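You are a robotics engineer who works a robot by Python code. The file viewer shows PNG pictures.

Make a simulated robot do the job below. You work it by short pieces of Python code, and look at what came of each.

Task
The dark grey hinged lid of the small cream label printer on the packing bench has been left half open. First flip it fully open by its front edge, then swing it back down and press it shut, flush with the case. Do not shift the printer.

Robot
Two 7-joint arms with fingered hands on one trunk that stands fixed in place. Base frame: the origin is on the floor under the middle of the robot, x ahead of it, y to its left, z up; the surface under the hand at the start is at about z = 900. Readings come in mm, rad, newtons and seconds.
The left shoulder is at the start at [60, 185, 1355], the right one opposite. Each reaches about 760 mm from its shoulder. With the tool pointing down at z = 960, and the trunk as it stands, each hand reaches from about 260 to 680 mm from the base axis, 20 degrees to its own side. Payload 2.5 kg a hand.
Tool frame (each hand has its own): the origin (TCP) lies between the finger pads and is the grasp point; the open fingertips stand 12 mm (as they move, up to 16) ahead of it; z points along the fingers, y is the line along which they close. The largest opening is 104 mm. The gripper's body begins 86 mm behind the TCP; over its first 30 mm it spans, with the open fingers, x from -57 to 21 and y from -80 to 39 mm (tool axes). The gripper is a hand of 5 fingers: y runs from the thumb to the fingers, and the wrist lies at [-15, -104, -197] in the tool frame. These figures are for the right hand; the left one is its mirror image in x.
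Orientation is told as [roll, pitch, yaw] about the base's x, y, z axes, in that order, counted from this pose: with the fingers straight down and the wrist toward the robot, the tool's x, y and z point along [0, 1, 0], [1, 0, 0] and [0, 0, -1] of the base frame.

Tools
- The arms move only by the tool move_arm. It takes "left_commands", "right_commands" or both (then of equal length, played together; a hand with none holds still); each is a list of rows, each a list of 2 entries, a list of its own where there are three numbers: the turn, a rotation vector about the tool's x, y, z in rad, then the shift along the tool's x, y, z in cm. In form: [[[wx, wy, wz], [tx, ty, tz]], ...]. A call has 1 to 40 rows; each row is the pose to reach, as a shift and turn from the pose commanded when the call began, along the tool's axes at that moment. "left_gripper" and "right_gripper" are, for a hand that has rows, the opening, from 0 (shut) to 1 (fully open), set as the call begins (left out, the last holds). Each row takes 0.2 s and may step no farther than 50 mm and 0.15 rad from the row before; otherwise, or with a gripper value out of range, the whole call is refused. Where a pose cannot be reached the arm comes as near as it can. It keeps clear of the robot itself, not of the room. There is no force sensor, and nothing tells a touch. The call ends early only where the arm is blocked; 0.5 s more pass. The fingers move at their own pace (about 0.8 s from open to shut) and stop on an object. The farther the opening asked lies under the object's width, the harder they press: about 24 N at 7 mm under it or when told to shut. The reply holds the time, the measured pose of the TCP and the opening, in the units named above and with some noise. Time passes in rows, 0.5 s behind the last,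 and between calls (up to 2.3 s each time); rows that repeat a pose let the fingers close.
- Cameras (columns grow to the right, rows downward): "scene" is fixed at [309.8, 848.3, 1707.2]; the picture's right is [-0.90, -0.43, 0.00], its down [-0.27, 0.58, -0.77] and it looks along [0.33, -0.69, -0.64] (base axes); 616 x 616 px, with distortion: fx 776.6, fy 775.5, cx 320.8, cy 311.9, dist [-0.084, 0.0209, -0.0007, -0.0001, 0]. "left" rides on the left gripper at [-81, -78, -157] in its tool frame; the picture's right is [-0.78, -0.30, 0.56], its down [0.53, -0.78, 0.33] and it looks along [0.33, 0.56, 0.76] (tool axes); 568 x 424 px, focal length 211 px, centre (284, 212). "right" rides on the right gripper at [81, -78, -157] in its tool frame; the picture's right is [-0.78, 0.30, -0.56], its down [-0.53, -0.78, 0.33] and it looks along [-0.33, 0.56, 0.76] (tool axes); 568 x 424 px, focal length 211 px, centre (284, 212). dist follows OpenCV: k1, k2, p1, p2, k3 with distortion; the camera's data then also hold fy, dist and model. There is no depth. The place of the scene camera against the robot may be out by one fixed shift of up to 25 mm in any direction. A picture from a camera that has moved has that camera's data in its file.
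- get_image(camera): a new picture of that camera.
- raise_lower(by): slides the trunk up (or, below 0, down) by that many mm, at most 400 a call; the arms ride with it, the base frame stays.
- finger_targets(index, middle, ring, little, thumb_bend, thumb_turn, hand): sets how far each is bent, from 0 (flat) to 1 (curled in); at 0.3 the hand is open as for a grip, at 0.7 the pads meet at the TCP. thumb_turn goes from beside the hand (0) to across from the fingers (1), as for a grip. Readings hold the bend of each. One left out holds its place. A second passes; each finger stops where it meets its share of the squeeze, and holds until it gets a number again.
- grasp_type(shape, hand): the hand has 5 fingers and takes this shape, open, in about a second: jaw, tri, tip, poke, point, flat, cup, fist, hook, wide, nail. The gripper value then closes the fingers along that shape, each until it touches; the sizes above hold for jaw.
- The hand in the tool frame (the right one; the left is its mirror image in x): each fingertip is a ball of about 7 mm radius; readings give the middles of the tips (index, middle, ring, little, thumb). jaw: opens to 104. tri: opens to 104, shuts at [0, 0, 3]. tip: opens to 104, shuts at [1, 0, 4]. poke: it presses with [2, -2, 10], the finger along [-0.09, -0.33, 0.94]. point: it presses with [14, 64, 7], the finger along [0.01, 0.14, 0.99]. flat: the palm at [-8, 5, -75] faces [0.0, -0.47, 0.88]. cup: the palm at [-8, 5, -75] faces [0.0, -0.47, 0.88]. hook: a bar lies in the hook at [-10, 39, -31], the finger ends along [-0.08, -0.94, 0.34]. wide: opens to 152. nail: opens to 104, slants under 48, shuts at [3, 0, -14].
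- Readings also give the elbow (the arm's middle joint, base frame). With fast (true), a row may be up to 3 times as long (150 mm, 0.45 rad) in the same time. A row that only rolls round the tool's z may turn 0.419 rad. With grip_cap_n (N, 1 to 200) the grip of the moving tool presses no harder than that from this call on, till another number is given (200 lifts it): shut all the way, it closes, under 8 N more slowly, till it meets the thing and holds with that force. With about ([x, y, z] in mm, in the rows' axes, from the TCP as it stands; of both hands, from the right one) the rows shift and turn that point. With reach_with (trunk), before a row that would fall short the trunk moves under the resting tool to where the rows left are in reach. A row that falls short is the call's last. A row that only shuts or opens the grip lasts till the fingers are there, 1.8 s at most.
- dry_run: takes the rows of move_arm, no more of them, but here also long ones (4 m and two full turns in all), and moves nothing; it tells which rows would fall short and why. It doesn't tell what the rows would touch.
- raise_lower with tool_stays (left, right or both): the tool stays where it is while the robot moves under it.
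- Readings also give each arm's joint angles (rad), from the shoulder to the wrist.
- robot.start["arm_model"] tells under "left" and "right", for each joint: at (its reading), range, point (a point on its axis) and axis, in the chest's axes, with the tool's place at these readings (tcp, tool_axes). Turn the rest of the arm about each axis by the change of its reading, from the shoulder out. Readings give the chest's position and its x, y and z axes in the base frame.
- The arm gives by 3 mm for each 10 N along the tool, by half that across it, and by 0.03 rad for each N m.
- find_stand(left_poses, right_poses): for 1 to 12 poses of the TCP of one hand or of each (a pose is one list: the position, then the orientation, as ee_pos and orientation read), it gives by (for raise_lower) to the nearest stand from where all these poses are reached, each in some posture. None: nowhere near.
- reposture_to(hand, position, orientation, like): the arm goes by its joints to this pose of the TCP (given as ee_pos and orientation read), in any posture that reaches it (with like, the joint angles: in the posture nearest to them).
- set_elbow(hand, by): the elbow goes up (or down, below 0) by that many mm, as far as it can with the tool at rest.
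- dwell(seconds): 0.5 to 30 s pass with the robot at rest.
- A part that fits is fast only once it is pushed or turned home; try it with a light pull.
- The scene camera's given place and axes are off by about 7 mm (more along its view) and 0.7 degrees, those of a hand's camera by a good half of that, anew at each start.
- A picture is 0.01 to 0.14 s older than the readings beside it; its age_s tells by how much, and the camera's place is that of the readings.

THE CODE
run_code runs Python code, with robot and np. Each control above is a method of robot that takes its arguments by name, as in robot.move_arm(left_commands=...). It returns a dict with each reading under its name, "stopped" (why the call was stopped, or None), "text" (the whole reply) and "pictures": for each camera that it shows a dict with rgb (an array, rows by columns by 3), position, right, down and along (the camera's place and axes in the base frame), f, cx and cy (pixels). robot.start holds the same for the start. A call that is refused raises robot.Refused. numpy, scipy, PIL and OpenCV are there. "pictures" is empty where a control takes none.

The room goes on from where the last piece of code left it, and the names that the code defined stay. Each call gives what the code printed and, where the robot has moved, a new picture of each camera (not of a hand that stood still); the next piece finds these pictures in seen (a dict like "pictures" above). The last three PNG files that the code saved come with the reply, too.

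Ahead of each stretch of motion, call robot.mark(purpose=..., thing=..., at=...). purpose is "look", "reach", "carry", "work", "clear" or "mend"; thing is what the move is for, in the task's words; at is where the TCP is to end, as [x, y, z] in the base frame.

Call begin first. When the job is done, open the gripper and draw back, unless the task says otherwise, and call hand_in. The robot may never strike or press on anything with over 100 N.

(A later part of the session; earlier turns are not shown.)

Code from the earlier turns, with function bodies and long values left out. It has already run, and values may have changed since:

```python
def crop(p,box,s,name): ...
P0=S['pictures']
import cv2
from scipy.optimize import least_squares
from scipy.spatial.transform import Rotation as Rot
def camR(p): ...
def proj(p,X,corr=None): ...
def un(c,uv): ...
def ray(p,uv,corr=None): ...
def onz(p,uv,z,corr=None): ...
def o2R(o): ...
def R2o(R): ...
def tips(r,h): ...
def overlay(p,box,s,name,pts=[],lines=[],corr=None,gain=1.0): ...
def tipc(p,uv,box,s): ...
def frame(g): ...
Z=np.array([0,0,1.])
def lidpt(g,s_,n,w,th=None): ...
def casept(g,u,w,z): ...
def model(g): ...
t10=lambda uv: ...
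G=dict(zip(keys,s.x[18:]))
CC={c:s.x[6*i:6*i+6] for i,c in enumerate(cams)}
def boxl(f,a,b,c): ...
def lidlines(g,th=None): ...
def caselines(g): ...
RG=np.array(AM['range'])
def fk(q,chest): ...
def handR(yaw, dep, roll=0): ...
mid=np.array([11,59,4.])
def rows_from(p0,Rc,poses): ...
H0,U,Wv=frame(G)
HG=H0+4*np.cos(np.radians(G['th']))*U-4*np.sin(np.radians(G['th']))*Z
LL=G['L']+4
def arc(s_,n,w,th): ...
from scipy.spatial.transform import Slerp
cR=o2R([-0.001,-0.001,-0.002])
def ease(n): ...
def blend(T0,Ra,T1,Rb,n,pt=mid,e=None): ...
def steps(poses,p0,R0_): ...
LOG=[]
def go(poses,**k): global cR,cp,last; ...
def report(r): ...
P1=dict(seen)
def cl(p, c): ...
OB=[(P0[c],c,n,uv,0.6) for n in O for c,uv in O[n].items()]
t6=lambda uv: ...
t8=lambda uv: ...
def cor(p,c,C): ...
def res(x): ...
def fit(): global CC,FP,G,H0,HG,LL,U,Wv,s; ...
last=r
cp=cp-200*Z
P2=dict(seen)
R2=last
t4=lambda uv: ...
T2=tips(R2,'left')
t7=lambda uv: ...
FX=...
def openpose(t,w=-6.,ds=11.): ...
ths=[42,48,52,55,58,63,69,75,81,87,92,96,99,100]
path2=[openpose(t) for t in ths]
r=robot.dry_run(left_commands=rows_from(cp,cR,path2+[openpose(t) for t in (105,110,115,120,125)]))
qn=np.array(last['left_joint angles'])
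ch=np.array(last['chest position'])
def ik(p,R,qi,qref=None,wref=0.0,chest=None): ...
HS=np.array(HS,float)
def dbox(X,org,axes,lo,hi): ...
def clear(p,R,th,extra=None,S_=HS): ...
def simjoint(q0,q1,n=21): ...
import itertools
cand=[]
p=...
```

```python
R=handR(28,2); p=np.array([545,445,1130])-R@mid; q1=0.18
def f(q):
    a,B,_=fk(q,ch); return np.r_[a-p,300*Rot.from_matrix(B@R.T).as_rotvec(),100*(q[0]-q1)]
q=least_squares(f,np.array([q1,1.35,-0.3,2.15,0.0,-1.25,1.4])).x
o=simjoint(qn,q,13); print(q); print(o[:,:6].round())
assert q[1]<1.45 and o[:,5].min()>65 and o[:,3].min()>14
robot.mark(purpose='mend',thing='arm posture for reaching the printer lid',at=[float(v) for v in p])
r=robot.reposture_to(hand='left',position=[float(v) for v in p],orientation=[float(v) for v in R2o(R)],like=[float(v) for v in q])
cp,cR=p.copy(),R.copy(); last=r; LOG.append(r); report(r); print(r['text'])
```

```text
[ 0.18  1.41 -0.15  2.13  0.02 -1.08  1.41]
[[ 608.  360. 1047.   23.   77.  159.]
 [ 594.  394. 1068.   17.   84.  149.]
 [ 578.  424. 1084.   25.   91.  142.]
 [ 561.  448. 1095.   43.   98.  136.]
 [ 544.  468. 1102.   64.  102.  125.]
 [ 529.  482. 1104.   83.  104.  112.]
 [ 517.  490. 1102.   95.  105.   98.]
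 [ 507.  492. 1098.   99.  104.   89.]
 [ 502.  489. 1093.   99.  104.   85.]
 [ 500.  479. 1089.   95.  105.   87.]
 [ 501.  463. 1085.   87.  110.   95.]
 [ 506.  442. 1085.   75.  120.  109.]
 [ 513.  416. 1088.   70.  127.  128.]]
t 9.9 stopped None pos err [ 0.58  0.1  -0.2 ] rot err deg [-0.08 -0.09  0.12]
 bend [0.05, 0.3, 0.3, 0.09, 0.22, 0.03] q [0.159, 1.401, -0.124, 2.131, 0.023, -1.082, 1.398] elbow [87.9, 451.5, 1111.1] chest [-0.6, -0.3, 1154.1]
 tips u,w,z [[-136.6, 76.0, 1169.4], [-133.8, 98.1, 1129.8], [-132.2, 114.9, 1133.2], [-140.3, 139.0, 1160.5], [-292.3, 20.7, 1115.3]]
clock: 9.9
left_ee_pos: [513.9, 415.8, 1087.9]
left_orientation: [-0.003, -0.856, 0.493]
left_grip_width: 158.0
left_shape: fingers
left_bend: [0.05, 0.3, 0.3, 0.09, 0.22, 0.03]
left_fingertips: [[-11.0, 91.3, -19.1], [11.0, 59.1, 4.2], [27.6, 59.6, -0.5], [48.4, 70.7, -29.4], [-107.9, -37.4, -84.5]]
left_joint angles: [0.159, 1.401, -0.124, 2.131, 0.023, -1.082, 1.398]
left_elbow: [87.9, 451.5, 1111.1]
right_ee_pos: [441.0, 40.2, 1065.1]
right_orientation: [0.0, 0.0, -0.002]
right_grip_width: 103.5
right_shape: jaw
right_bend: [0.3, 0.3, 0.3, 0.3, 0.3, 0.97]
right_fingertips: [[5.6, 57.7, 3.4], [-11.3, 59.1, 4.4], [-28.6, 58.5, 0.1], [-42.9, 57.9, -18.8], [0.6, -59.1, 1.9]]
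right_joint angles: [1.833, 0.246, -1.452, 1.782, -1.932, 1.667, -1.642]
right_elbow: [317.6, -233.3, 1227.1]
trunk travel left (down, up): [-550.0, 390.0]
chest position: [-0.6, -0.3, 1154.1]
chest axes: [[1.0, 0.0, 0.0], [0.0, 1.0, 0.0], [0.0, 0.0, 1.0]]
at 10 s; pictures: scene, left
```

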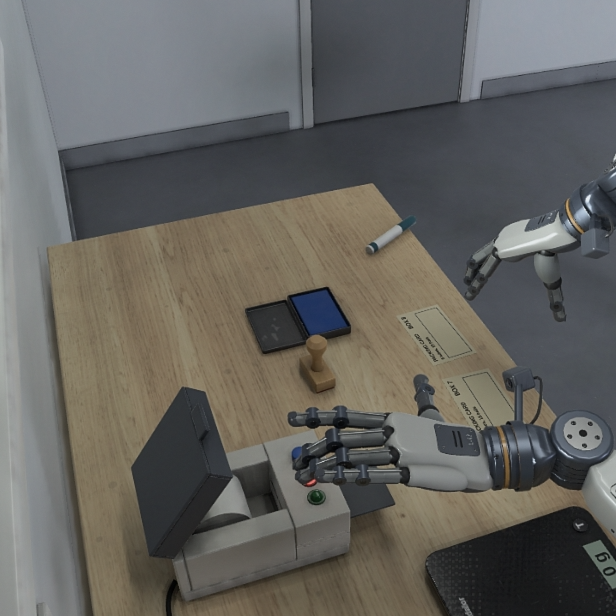

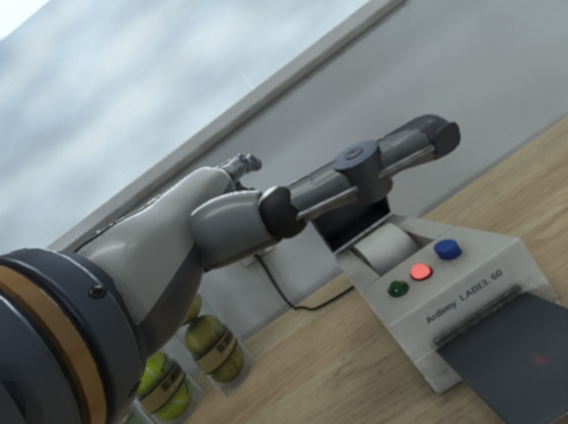

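```python
def uwz(u,w,z): X=HG+u*U+w*Wv; X[2]=z; return X
from scipy.interpolate import CubicHermiteSpline
Tn=cp+cR@mid; pe,Re=openpose(49); Te=pe+Re@mid
tan=(openpose(50)[0]-openpose(49)[0]); tan/=np.linalg.norm(tan)
B=np.array([Tn,uwz(-125,40,1105),Te-38*tan,Te])
def bez(B,t): return (1-t)**3*B[0]+3*t*(1-t)**2*B[1]+3*t*t*(1-t)*B[2]+t**3*B[3]
sl=Slerp([0,1],Rot.from_matrix([cR,Re]))
appr=[]
for t in [0.07,0.2,0.36,0.53,0.7,0.86,1.0]:
    R=sl(t).as_matrix(); appr.append((bez(B,t)-R@mid,R))
print(steps(appr,cp,cR))
for p,R in appr+[openpose(t) for t in (52,54)]:
    dl,dc,dt=clear(p,R,54.8); T=p+R@mid; print(((T-HG)@U).round(),((T-HG)@Wv).round(),T[2].round(),dl[:6].round(1),dl.min().round(1),dc.min().round())
ths=[52,55,58,63,69,75,81,87,92,96,98]
path2=[openpose(t) for t in ths]
r=robot.dry_run(left_commands=rows_from(cp,cR,appr+path2+[openpose(t) for t in (105,110,115,120,125)])); print(r['text'])
```

```text
(np.float64(26.3), 0.014)
-132.0 86.0 1125.0 [ 61.1  73.6 102.6  68.3  80.9 108.7] 61.1 119.0
-128.0 65.0 1116.0 [49.5 61.4 90.1 52.  64.9 93.2] 49.5 108.0
-122.0 42.0 1107.0 [41.  51.7 79.8 39.9 52.  79.3] 39.9 99.0
-114.0 21.0 1100.0 [32.  41.9 69.8 30.8 42.4 69.3] 30.8 90.0
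-104.0 5.0 1098.0 [22.  31.8 60.  20.8 32.6 59.7] 20.8 84.0
-93.0 -3.0 1100.0 [10.9 22.9 51.4 10.8 24.1 51.5] 10.8 83.0
-81.0 -6.0 1107.0 [ 4.9 15.5 41.2  7.1 16.3 41.4] 4.9 88.0
-74.0 -6.0 1111.0 [ 4.6  9.4 36.9  4.6 10.4 37. ] 4.6 91.0
-70.0 -6.0 1114.0 [ 2.5  5.9 34.3 -0.4  7.  34.3] -0.4 93.0
left hand would fall short: row 22, 23 (row 22: the arm is stretched; short by 4.0 mm and 0.0 rad; no clear posture reaches the last pose from here; with reach_with the robot looks for a place from which the rows are in reach)
left fingertips at the last pose, as now bent (base frame): [[798.0, 515.0, 1135.0], [782.0, 531.0, 1096.0], [771.0, 545.0, 1099.0], [749.0, 556.0, 1128.0], [729.0, 363.0, 1088.0]]
at 10 s; pictures: scene
```

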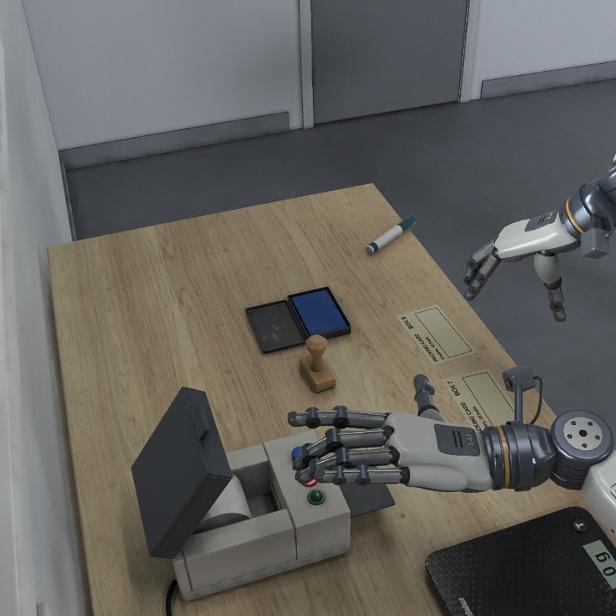

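```python
def openpose(t,w=-6.,ds=10.):
    R=handR(np.interp(t,[37,100,120],[33,32,30]),np.interp(t,[37,70,110],[2,2,5]))
    return (arc(LL+ds,G['T']-G['tt']-7.5,w,t)-R@mid,R)
appr[-1]=openpose(49)
robot.mark(purpose='reach',thing='front edge of the printer lid',at=[float(v) for v in appr[-1][0]])
r=go(appr)
```

```text
t 11.7 stopped None pos err [0.22 1.   1.45] rot err deg [ 0.03  0.17 -0.14]
 bend [0.05, 0.3, 0.3, 0.09, 0.22, 0.03] q [0.763, 0.766, -0.506, 1.655, -0.255, -1.114, 1.061] elbow [212.1, 364.3, 1021.0] chest [-0.7, -0.3, 1154.1]
 tips u,w,z [[-79.8, -28.0, 1147.1], [-78.8, -5.7, 1107.6], [-78.6, 11.2, 1111.1], [-88.5, 34.5, 1138.5], [-230.7, -95.3, 1093.0]]
at 12 s; pictures: scene, left
```

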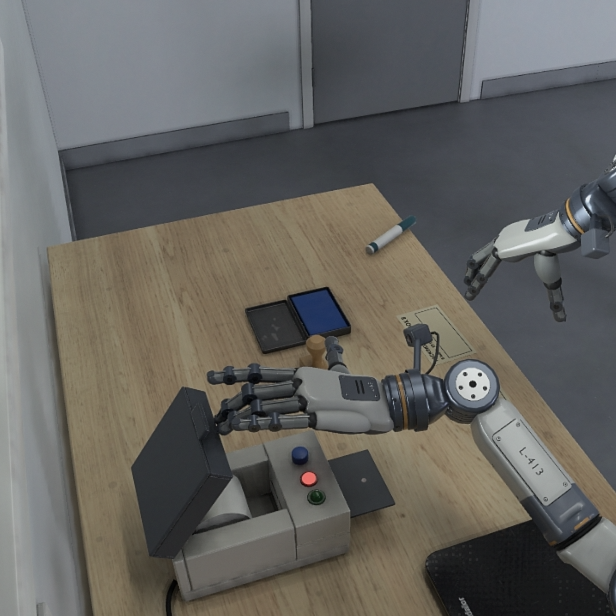

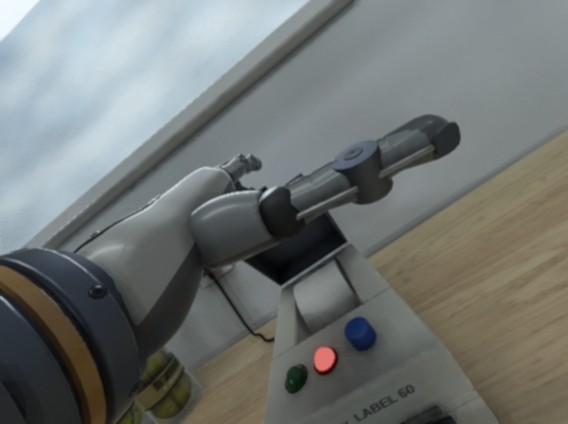

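```python
P3=dict(seen); R3=last
overlay(P3['scene'],(170,360,300,490),8,'a.png',pts=tips(R3,'left'),lines=lidlines(G),corr=CC['scene'],gain=1.6)
overlay(P3['left'],(210,130,370,290),6,'b.png',pts=tips(R3,'left'),lines=lidlines(G),corr=cl(P3['left'],CC['left']),gain=1.6)
```

```text
at 12 s; pictures: a.png, b.png
```

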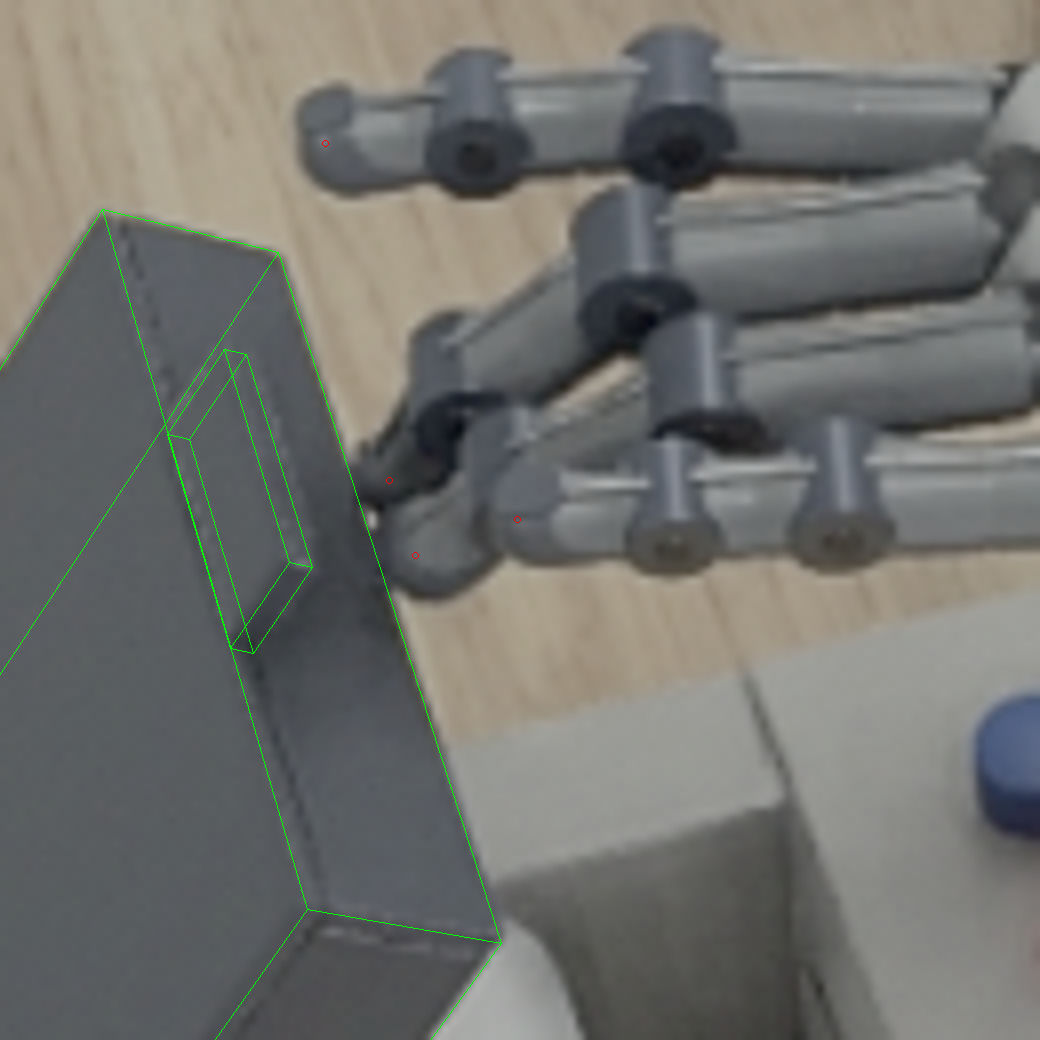

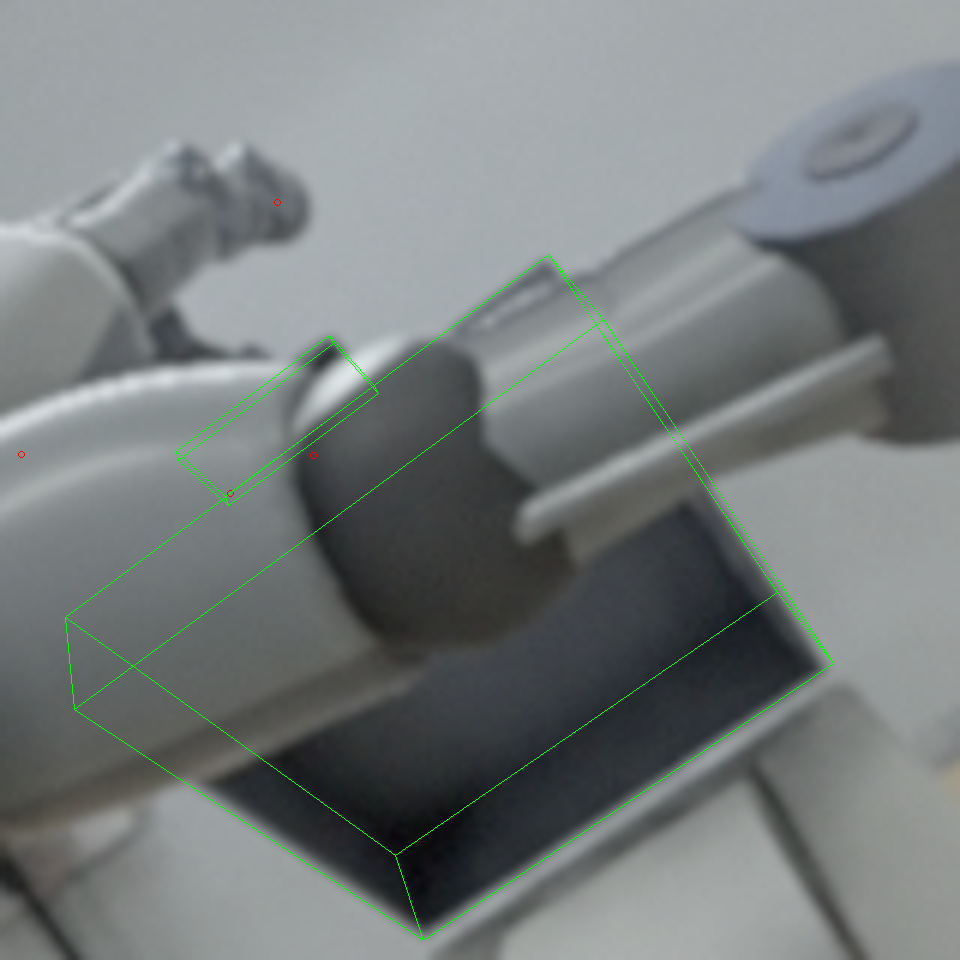

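```python
ths=[52,55,59,64,70,76,82,87,91,93]
path2=[openpose(t) for t in ths]
robot.mark(purpose='work',thing='printer lid, flip open by its front edge',at=[float(v) for v in path2[-1][0]])
r=go(path2)
```

```text
t 14.2 stopped None pos err [ 0.44 -0.31  1.45] rot err deg [-0.01 -0.27  0.04]
 bend [0.05, 0.3, 0.3, 0.09, 0.22, 0.03] q [1.086, 0.674, -0.555, 1.054, -0.141, -0.749, 0.923] elbow [261.7, 347.0, 1066.8] chest [0.2, 0.6, 1154.7]
 tips u,w,z [[23.9, -28.8, 1169.9], [24.1, -6.4, 1130.4], [24.1, 8.5, 1133.1], [15.6, 33.8, 1161.6], [-128.9, -94.7, 1119.5]]
at 14 s; pictures: scene, left
```

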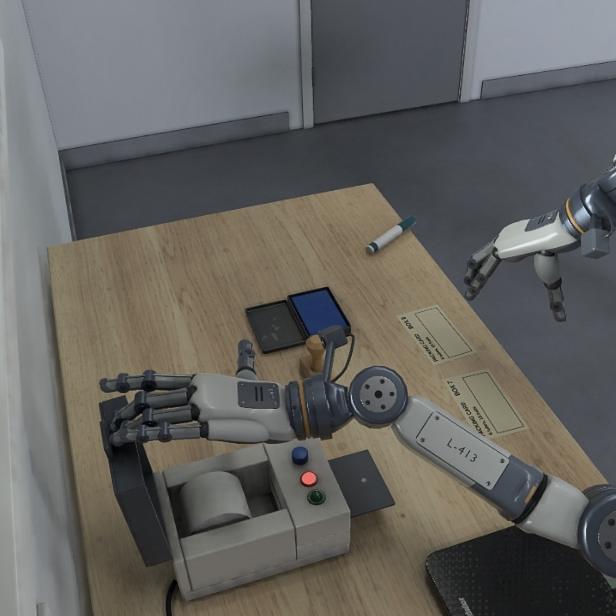

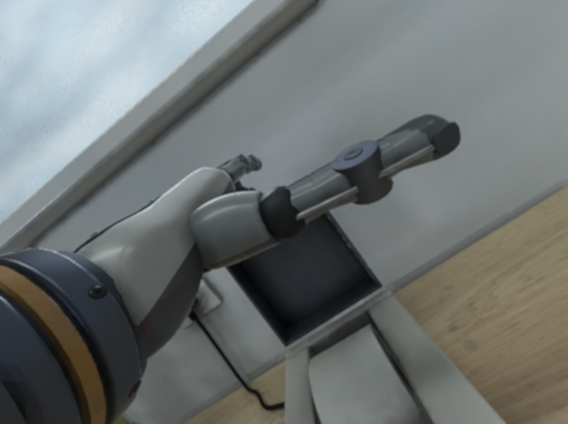

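```python
def gray(p): return cv2.GaussianBlur(cv2.cvtColor(p['rgb'],cv2.COLOR_RGB2GRAY).astype(np.float32),(0,0),0.8)
def shift(p,box,ref=None):
    a=gray(P0['scene'] if ref is None else ref); b=gray(p); x0,y0,x1,y1=box
    Wm=np.array([[1,0,x0],[0,1,y0]],np.float32)
    try: cc,Wm=cv2.findTransformECC(a[y0:y1,x0:x1],b,Wm,cv2.MOTION_TRANSLATION,(3,100,1e-6),None,1)
    except Exception as e: return None
    return (round(float(Wm[0,2]-x0),2),round(float(Wm[1,2]-y0),2),round(cc,3))
BOX=dict(buttons=(296,466,332,510),frontcorner=(325,505,362,562),rearfoot=(172,582,205,606),tray=(372,470,402,514),stamp=(250,290,350,330))
def shifts(p): return {k:shift(p,b) for k,b in BOX.items()}
P4=dict(seen); R4=last
print(shifts(P3['scene'])); print(shifts(P4['scene']))
overlay(P4['scene'],(50,350,300,616),4,'a.png',pts=tips(R4,'left'),lines=lidlines(G,95),corr=CC['scene'],gain=1.6)
overlay(P4['scene'],(50,350,300,616),4,'b.png',gain=1.8)
```

```text
{'buttons': (0.12, 0.18, 0.798), 'frontcorner': (-0.39, -0.72, 0.95), 'rearfoot': (-0.04, -0.27, 0.998), 'tray': (-0.02, -0.02, 0.998), 'stamp': (0.07, -0.02, 0.997)}
{'buttons': (0.08, 0.17, 0.936), 'frontcorner': (0.05, 0.57, 0.946), 'rearfoot': (-0.01, -0.12, 0.999), 'tray': (-0.02, 0.12, 0.997), 'stamp': (0.06, -0.05, 0.993)}
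at 14 s; pictures: a.png, b.png
```

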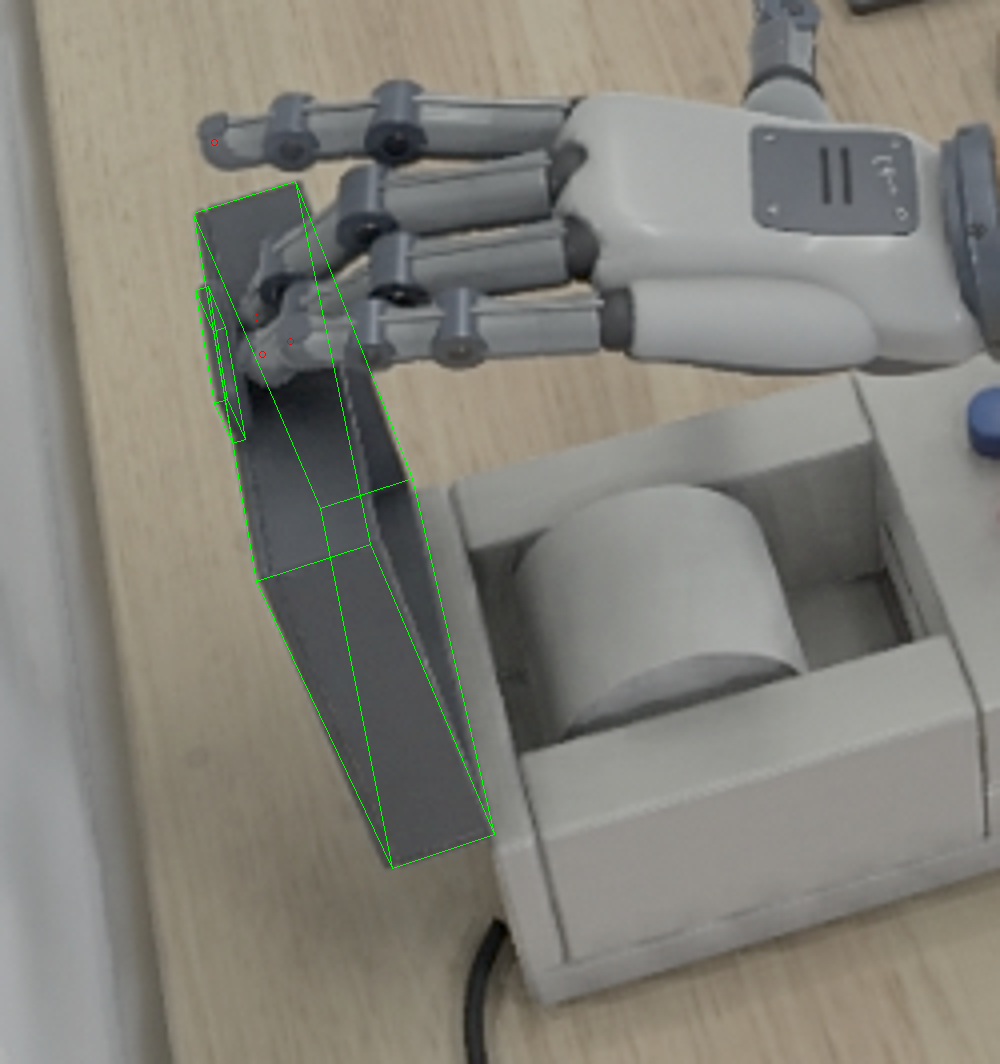

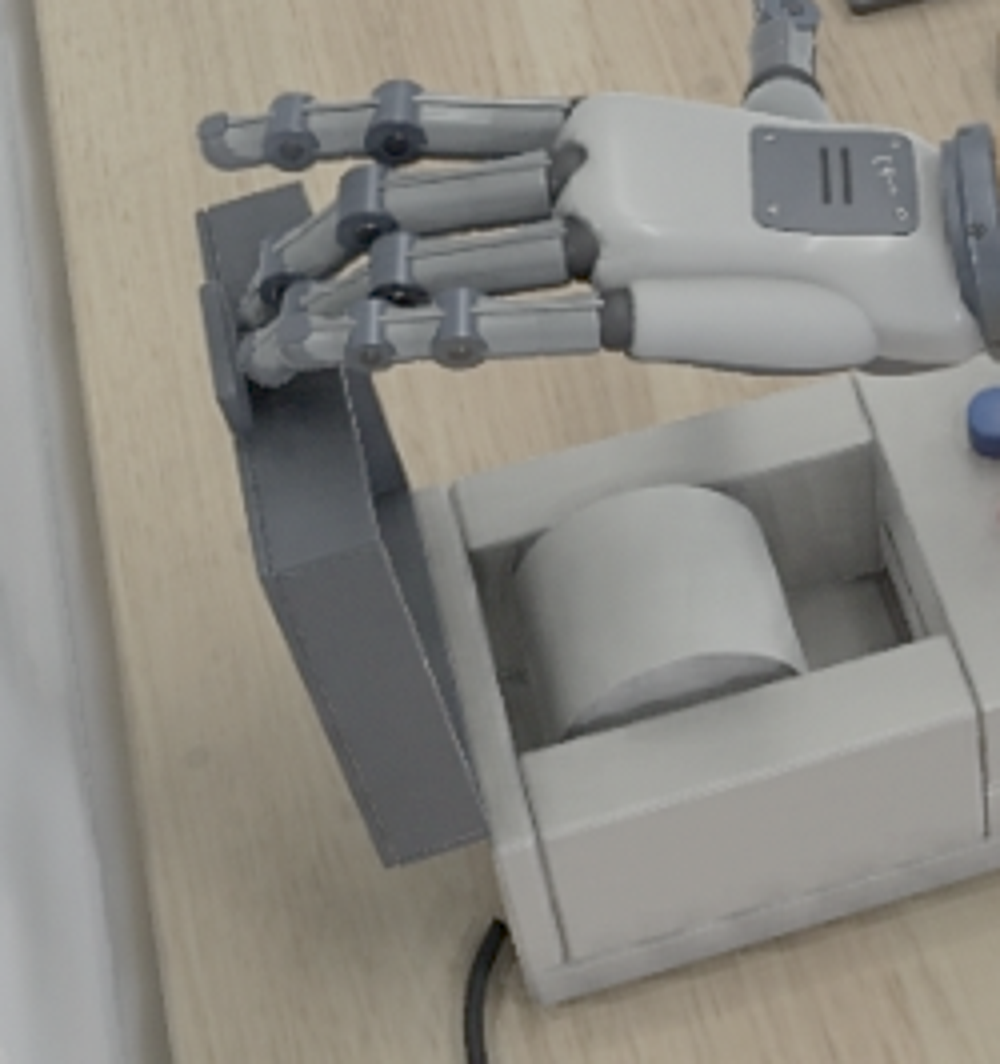

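```python
from scipy.ndimage import map_coordinates
t4b=lambda uv:tipc(0,uv,(50,350),4)
ob4=dict(lTFR=(195,213),lBFR=(302,182),lTFL=(262,583),lBFL=(380,541),lTBL=(388,867),lBBL=(488,836))
M0=model(G)
def rotl(X,hu,hz,d):
    C=H0+hu*U+hz*Z; return C+Rot.from_rotvec(np.radians(d)*Wv).apply(X-C)
o=least_squares(lambda x:np.concatenate([proj(P4['scene'],rotl(M0[n],*x),CC['scene'])[0]-t4b(uv) for n,uv in ob4.items()]),[2,-3,40])
print(o.x,o.fun, 'angle',G['th']+o.x[2])
hu,hz=o.x[:2]
def lp(s_,n,w,th): return rotl(lidpt(G,s_,n,w),hu,hz,th-G['th'])
print('closed corners u,z',[( ((lp(a,b,0,0)-H0)@U).round(1),lp(a,b,0,0)[2].round(1)) for a,b in [(0,0),(G['L'],0),(G['L'],G['T'])]],'case top',G['zt'])
def lidlines2(th):
    g=G; f=lambda a,b,c:lp(a,b,c,th)
    return boxl(f,(0,g['L']),(0,g['T']),(-g['W'],g['W']))+boxl(f,(g['L'],g['L']+g['tp']),(g['T']-g['tt'],g['T']),(-g['tw'],g['tw']))
def lidangle(p,lo,hi):
    g=gray(p); best=[]
    TH=np.arange(lo,hi,0.1)
    for th in TH:
        q=proj(p,np.array([lp(k,G['T'],G['W'],th) for k in (70,122)]),CC['scene']); d=q[1]-q[0]; d/=np.linalg.norm(d); n=np.array([d[1],-d[0]])
        X=q[0]+np.linspace(0,1,30)[:,None]*(q[1]-q[0])
        f=lambda Y:map_coordinates(g,[Y[:,1],Y[:,0]],order=3,prefilter=False).mean()
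        best.append(f(X+n*0.8)-f(X-n*0.8))
    i=int(np.argmax(best)); return round(float(TH[i]),1),round(float(best[i]),1)
print(lidangle(P0['scene'],45,65),lidangle(P3['scene'],45,65),lidangle(P4['scene'],85,105))
def fingang(r):
    T=tips(r,'left')[1:3]-HG; return np.degrees(np.arctan2(T[:,2],-T@U)).round(2), np.hypot(T[:,2],T@U).round(1)
print(fingang(R4))
```

```text
[-0.09 -2.12 38.98] [ 0.79 -0.47 -0.25 -0.15 -0.05 -0.92 -0.73  0.72 -0.1   0.77  0.5   0.22] angle 93.78196402831037
closed corners u,z [(np.float64(-1.8), np.float64(991.4)), (np.float64(-128.7), np.float64(991.4)), (np.float64(-128.7), np.float64(1018.8))] case top 987.2835951725366
(55.9, 4.4) (56.0, 4.4) (94.2, 32.5)
(array([99.68, 99.51]), array([143.5, 146.2]))
at 14 s; pictures: none, as the robot has not moved
```

```python
def check(name='a.png',lo=85,hi=125):
    p=robot.get_image(camera='scene')['pictures']['scene']
    a=lidangle(p,lo,hi); print('lid',a,'finger',fingang(last),'tips',last['left_fingertips'][1:3]); print(shifts(p))
    overlay(p,(20,350,410,616),3,name,gain=1.7); return p
pp=[openpose(t) for t in (95,98,100)]
robot.mark(purpose='work',thing='printer lid, flip open by its front edge',at=[float(v) for v in pp[-1][0]])
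r=go(pp); P5=check()
```

```text
t 15.1 stopped None pos err [-0.92  1.4   1.21] rot err deg [ 0.03 -0.12  0.1 ]
 bend [0.05, 0.3, 0.3, 0.09, 0.22, 0.03] q [1.147, 0.639, -0.564, 0.909, -0.136, -0.667, 0.899] elbow [270.2, 338.6, 1076.7] chest [0.2, 0.6, 1154.7]
 tips u,w,z [[41.4, -26.8, 1165.6], [41.3, -4.3, 1126.2], [41.3, 10.7, 1128.9], [33.1, 35.8, 1157.6], [-111.9, -92.4, 1116.5]]
lid (105.3, 28.4) finger (array([106.74, 106.46]), array([143.2, 145.9])) tips [[11.0, 59.1, 4.2], [25.6, 59.0, 0.0]]
{'buttons': (-0.05, 0.17, 0.948), 'frontcorner': (0.07, 0.7, 0.958), 'rearfoot': (-0.03, -0.13, 0.999), 'tray': (0.01, 0.17, 0.998), 'stamp': (0.08, -0.02, 0.996)}
at 15 s; pictures: scene, left, a.png
```

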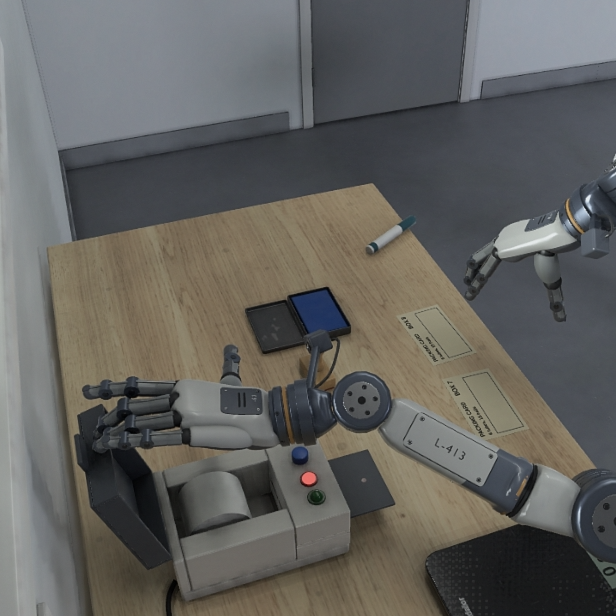

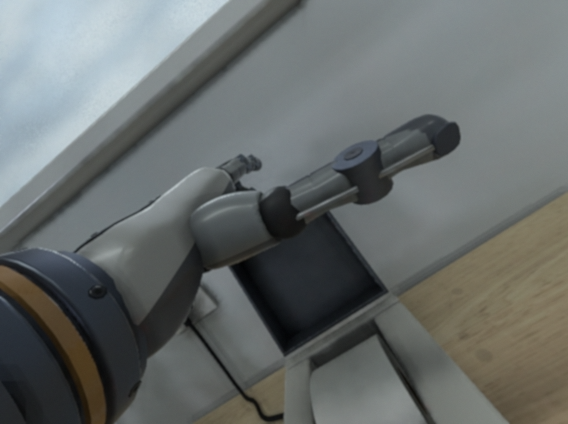

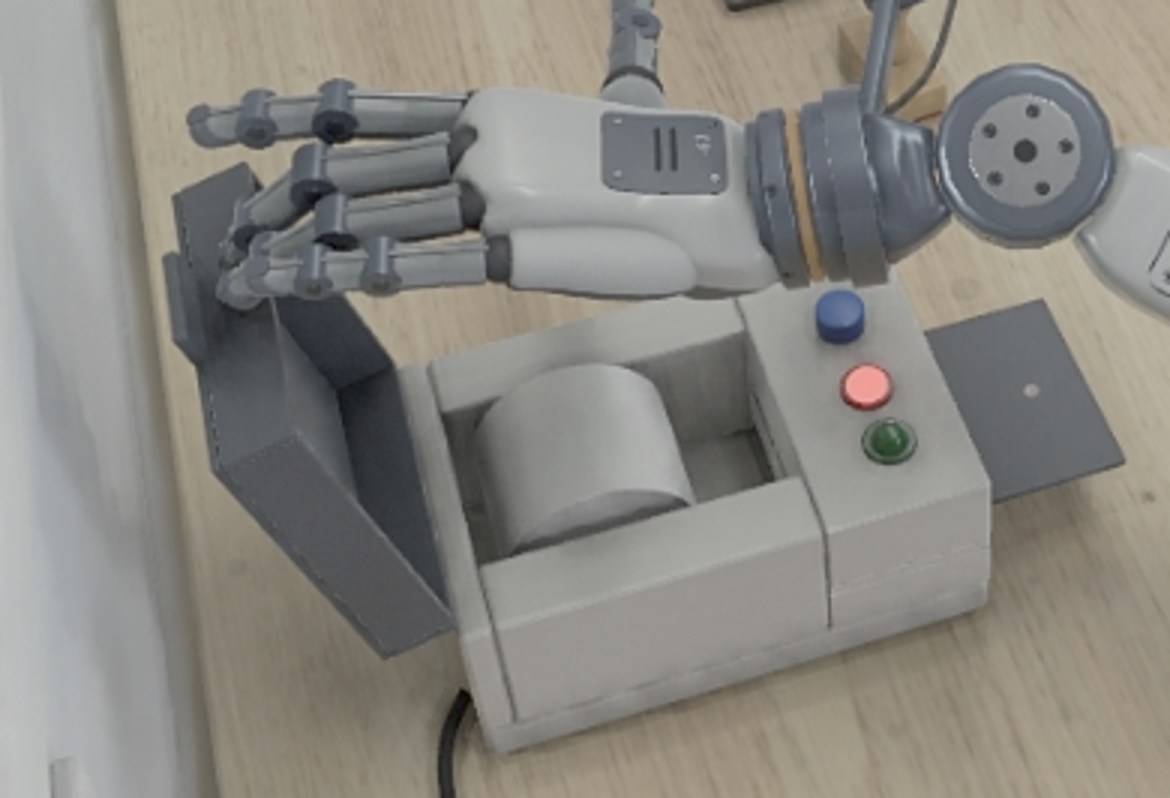

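```python
print(lidangle(seen['scene'],85,130))
for i in range(3):
    r=robot.get_image(camera='scene'); p=r['pictures']['scene']; print(r.get('clock'),lidangle(p,85,130))
overlay(p,(40,370,220,590),5,'a.png',lines=lidlines2(lidangle(p,85,130)[0]),pts=tips(last,'left'),corr=CC['scene'],gain=1.7)
```

```text
(105.3, 28.4)
None (105.3, 28.6)
None (105.3, 28.4)
None (105.3, 28.4)
at 15 s; pictures: a.png
```

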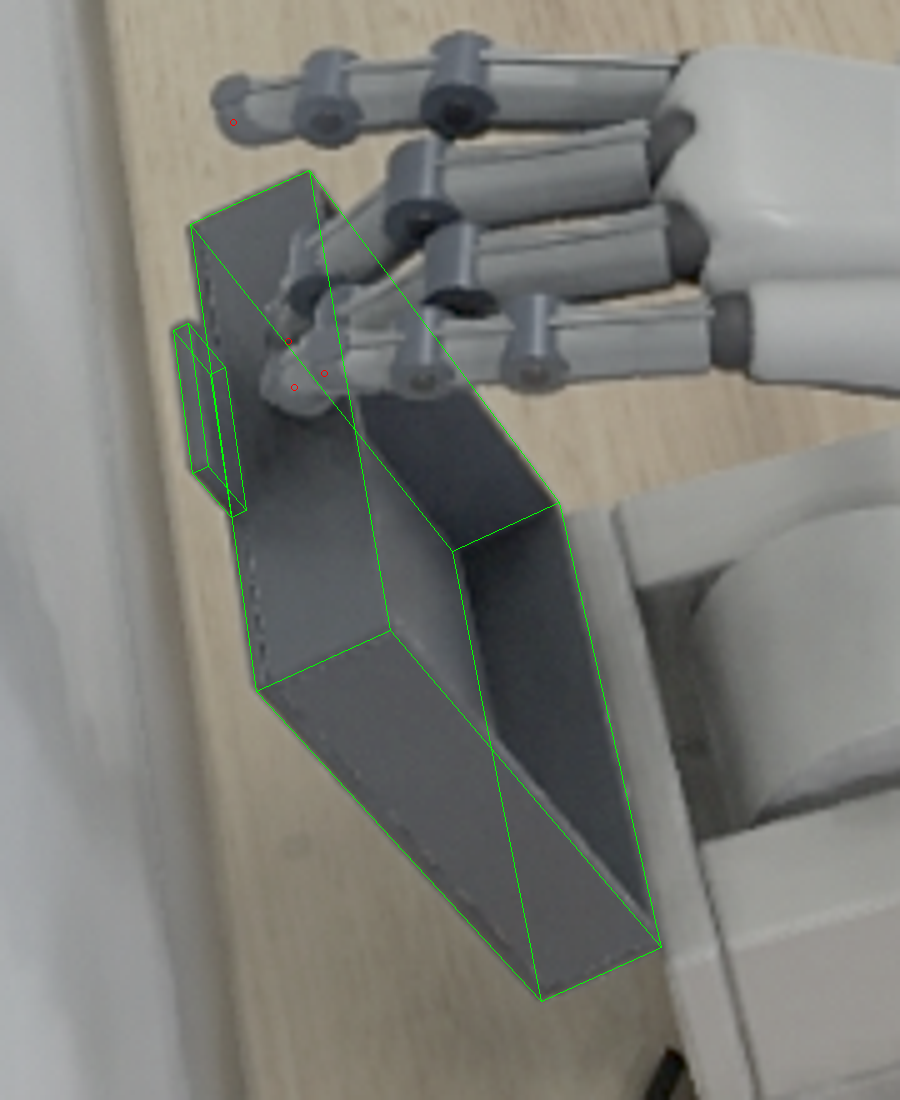

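```python
pp=[openpose(t) for t in (102.5,104.3,105.3)]
robot.mark(purpose='work',thing='printer lid, flip open by its front edge',at=[float(v) for v in pp[-1][0]])
r=go(pp); P6=check()
```

```text
t 16.2 stopped None pos err [ 0.28 -0.82  2.16] rot err deg [ 0.24 -0.32  0.26]
 bend [0.05, 0.3, 0.31, 0.09, 0.22, 0.03] q [1.196, 0.613, -0.574, 0.787, -0.129, -0.588, 0.876] elbow [274.8, 331.5, 1084.8] chest [-0.1, 0.4, 1154.7]
 tips u,w,z [[52.8, -29.2, 1162.4], [52.7, -6.6, 1123.0], [53.7, 9.5, 1124.5], [44.9, 33.5, 1154.5], [-101.0, -93.7, 1113.4]]
lid (105.3, 28.3) finger (array([111.49, 111.63]), array([144. , 145.8])) tips [[11.0, 59.1, 4.2], [26.9, 58.4, 1.3]]
{'buttons': (-0.08, 0.16, 0.947), 'frontcorner': (0.1, 0.72, 0.96), 'rearfoot': (-0.03, -0.07, 0.999), 'tray': (0.01, 0.11, 0.998), 'stamp': (0.07, -0.02, 0.996)}
at 16 s; pictures: scene, left, a.png
```

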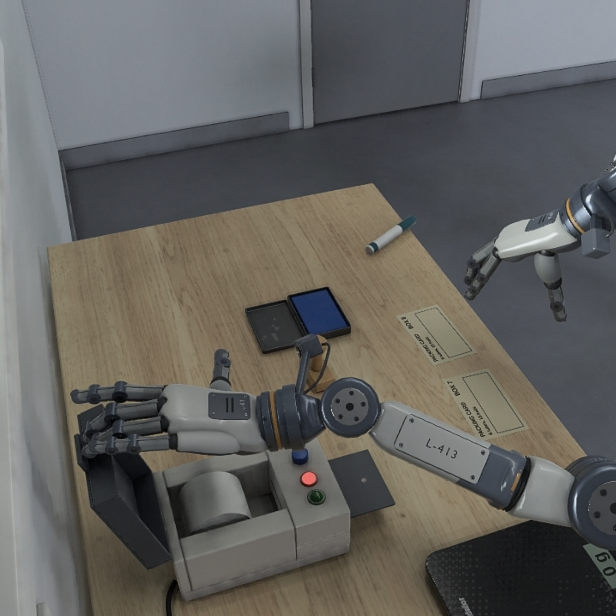

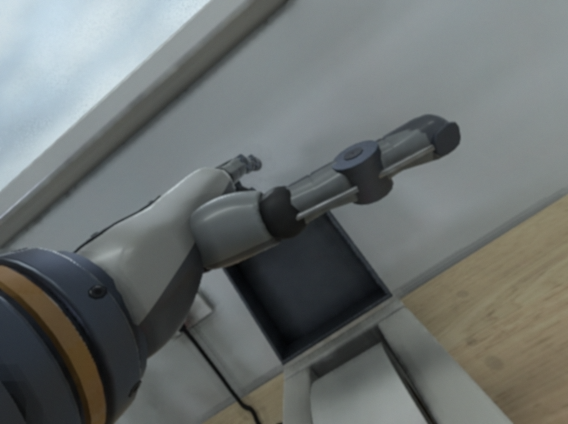

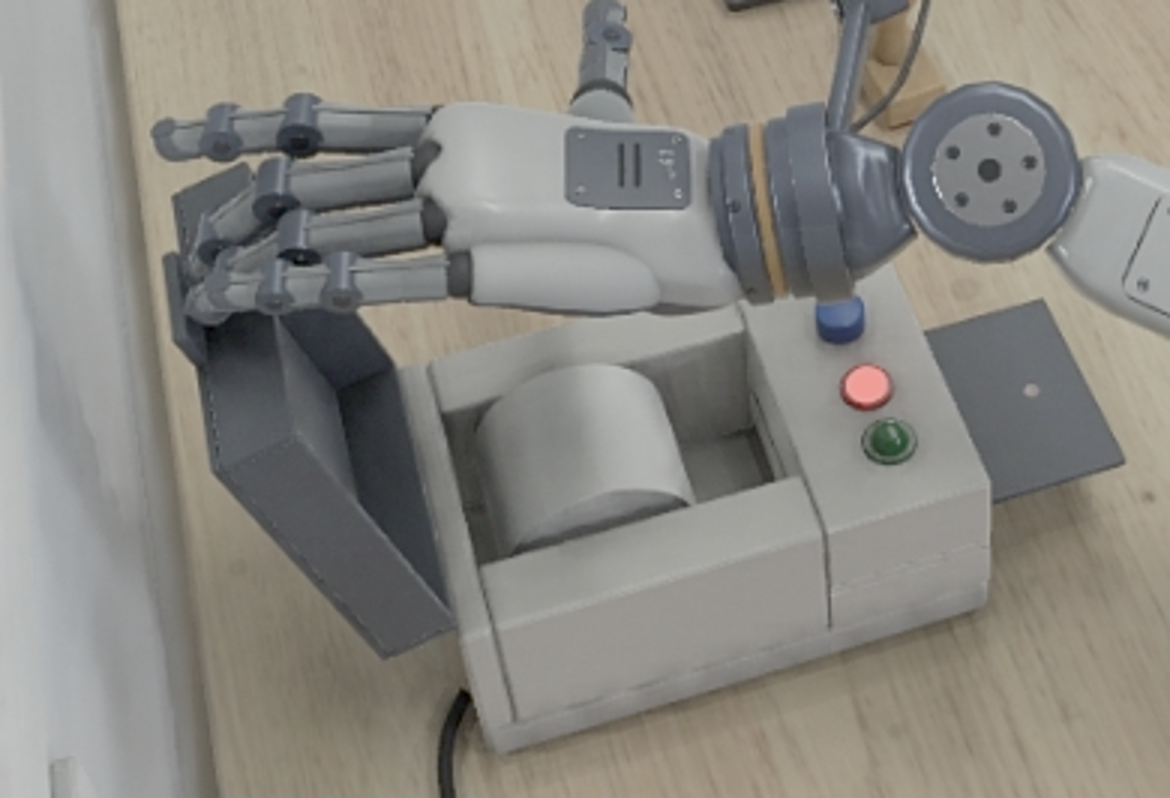

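```python
def avg(n=6):
    ps=[robot.get_image(camera='scene')['pictures']['scene'] for i in range(n)]
    p=dict(ps[0]); p['rgb']=np.mean([q['rgb'].astype(float) for q in ps],0).astype(np.uint8); return p
p=avg()
print('lid corner',shift(p,(82,492,118,525),ref=P5),'tab',shift(p,(68,455,90,478),ref=P5),'far corner',shift(p,(72,408,86,424),ref=P5))
overlay(p,(60,395,140,485),10,'a.png',gain=2.2)
overlay(P4['scene'],(85,385,165,475),10,'b.png',gain=2.2)
for r in LOG[-4:]: print(r['left_fingertips'],r['left_bend'])
```

```text
lid corner (-0.01, -0.02, 0.999) tab (0.07, 0.22, 0.991) far corner (0.01, -0.01, 1.0)
[[-11.0, 91.3, -19.1], [11.0, 59.1, 4.2], [27.6, 59.6, -0.5], [48.4, 70.7, -29.4], [-107.9, -37.4, -84.5]] [0.05, 0.3, 0.3, 0.09, 0.22, 0.03]
[[-11.0, 91.3, -19.1], [11.0, 59.1, 4.2], [25.6, 59.0, 0.0], [48.4, 70.7, -29.4], [-107.9, -37.4, -84.5]] [0.05, 0.3, 0.3, 0.09, 0.22, 0.03]
[[-11.0, 91.3, -19.1], [11.0, 59.1, 4.2], [25.6, 59.0, 0.0], [48.4, 70.7, -29.4], [-107.9, -37.4, -84.5]] [0.05, 0.3, 0.3, 0.09, 0.22, 0.03]
[[-11.0, 91.3, -19.1], [11.0, 59.1, 4.2], [26.9, 58.4, 1.3], [48.4, 70.7, -29.4], [-107.9, -37.4, -84.5]] [0.05, 0.3, 0.31, 0.09, 0.22, 0.03]
at 16 s; pictures: a.png, b.png
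```

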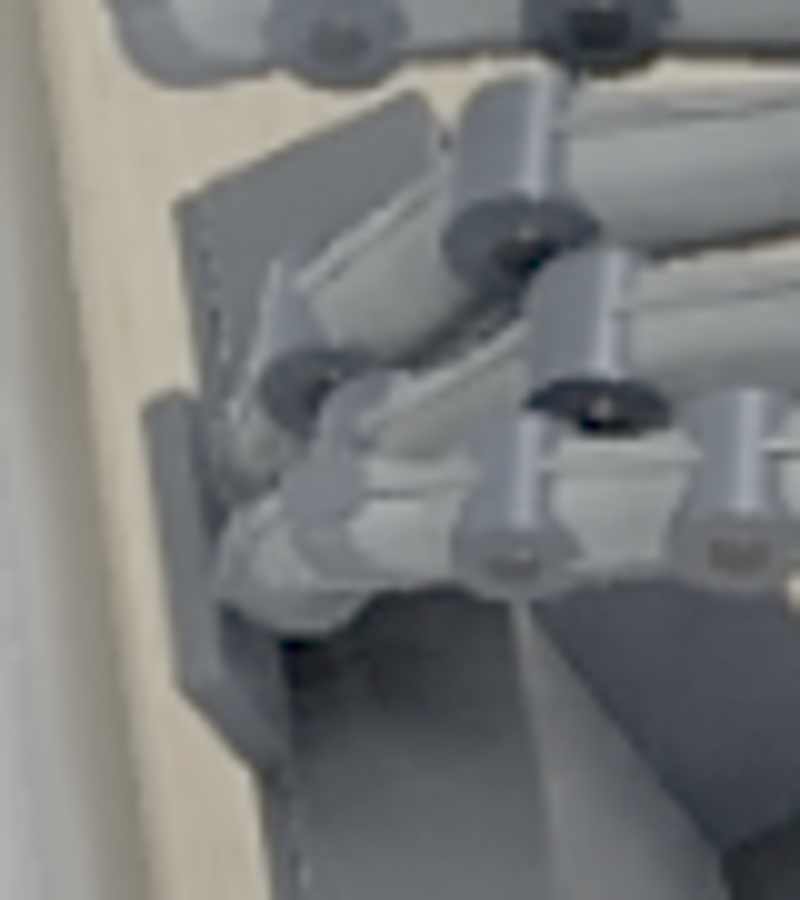

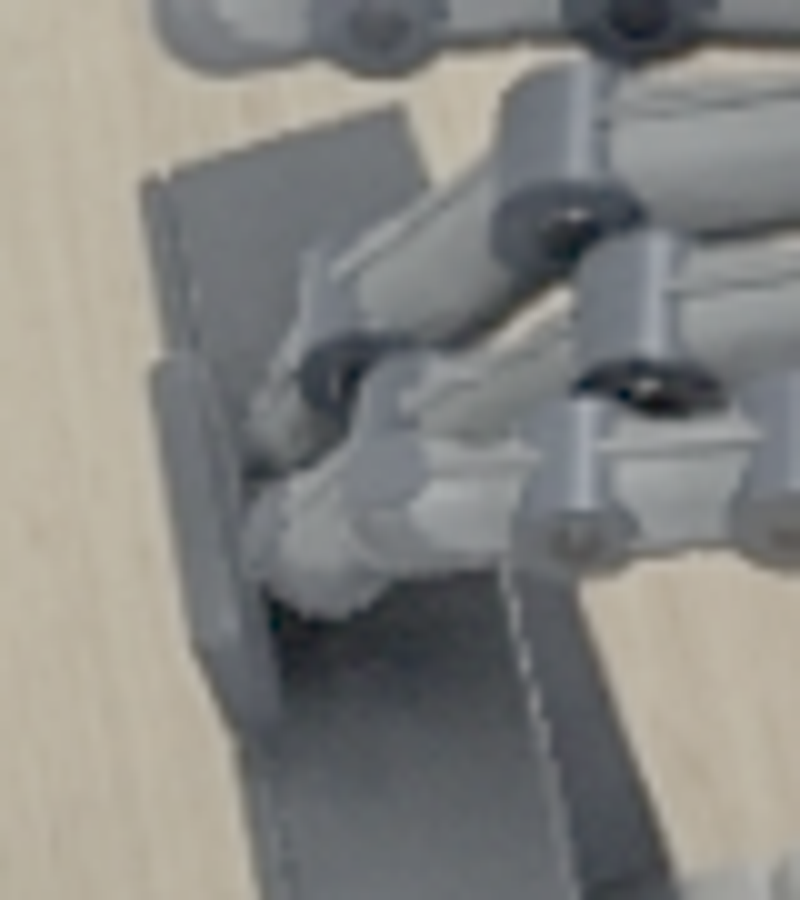

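```python
P6L=seen['left']
def gridov(p,name,box,s):
    L=[]
    for u,z in [(100,907),(120,1180),(120,1220),(120,1260),(120,1300)]:
        L.append((uwz(u,-150,z),uwz(u,100,z)))
    overlay(p,box,s,name,lines=L,corr=cl(p,CC['left']),gain=1.3)
gridov(P1['left'],'a.png',(168,0,568,424),2); gridov(P6L,'b.png',(0,0,568,424),2); gridov(P0['left'],'c.png',(0,0,400,424),2)
```

```text
at 16 s; pictures: a.png, b.png, c.png
```

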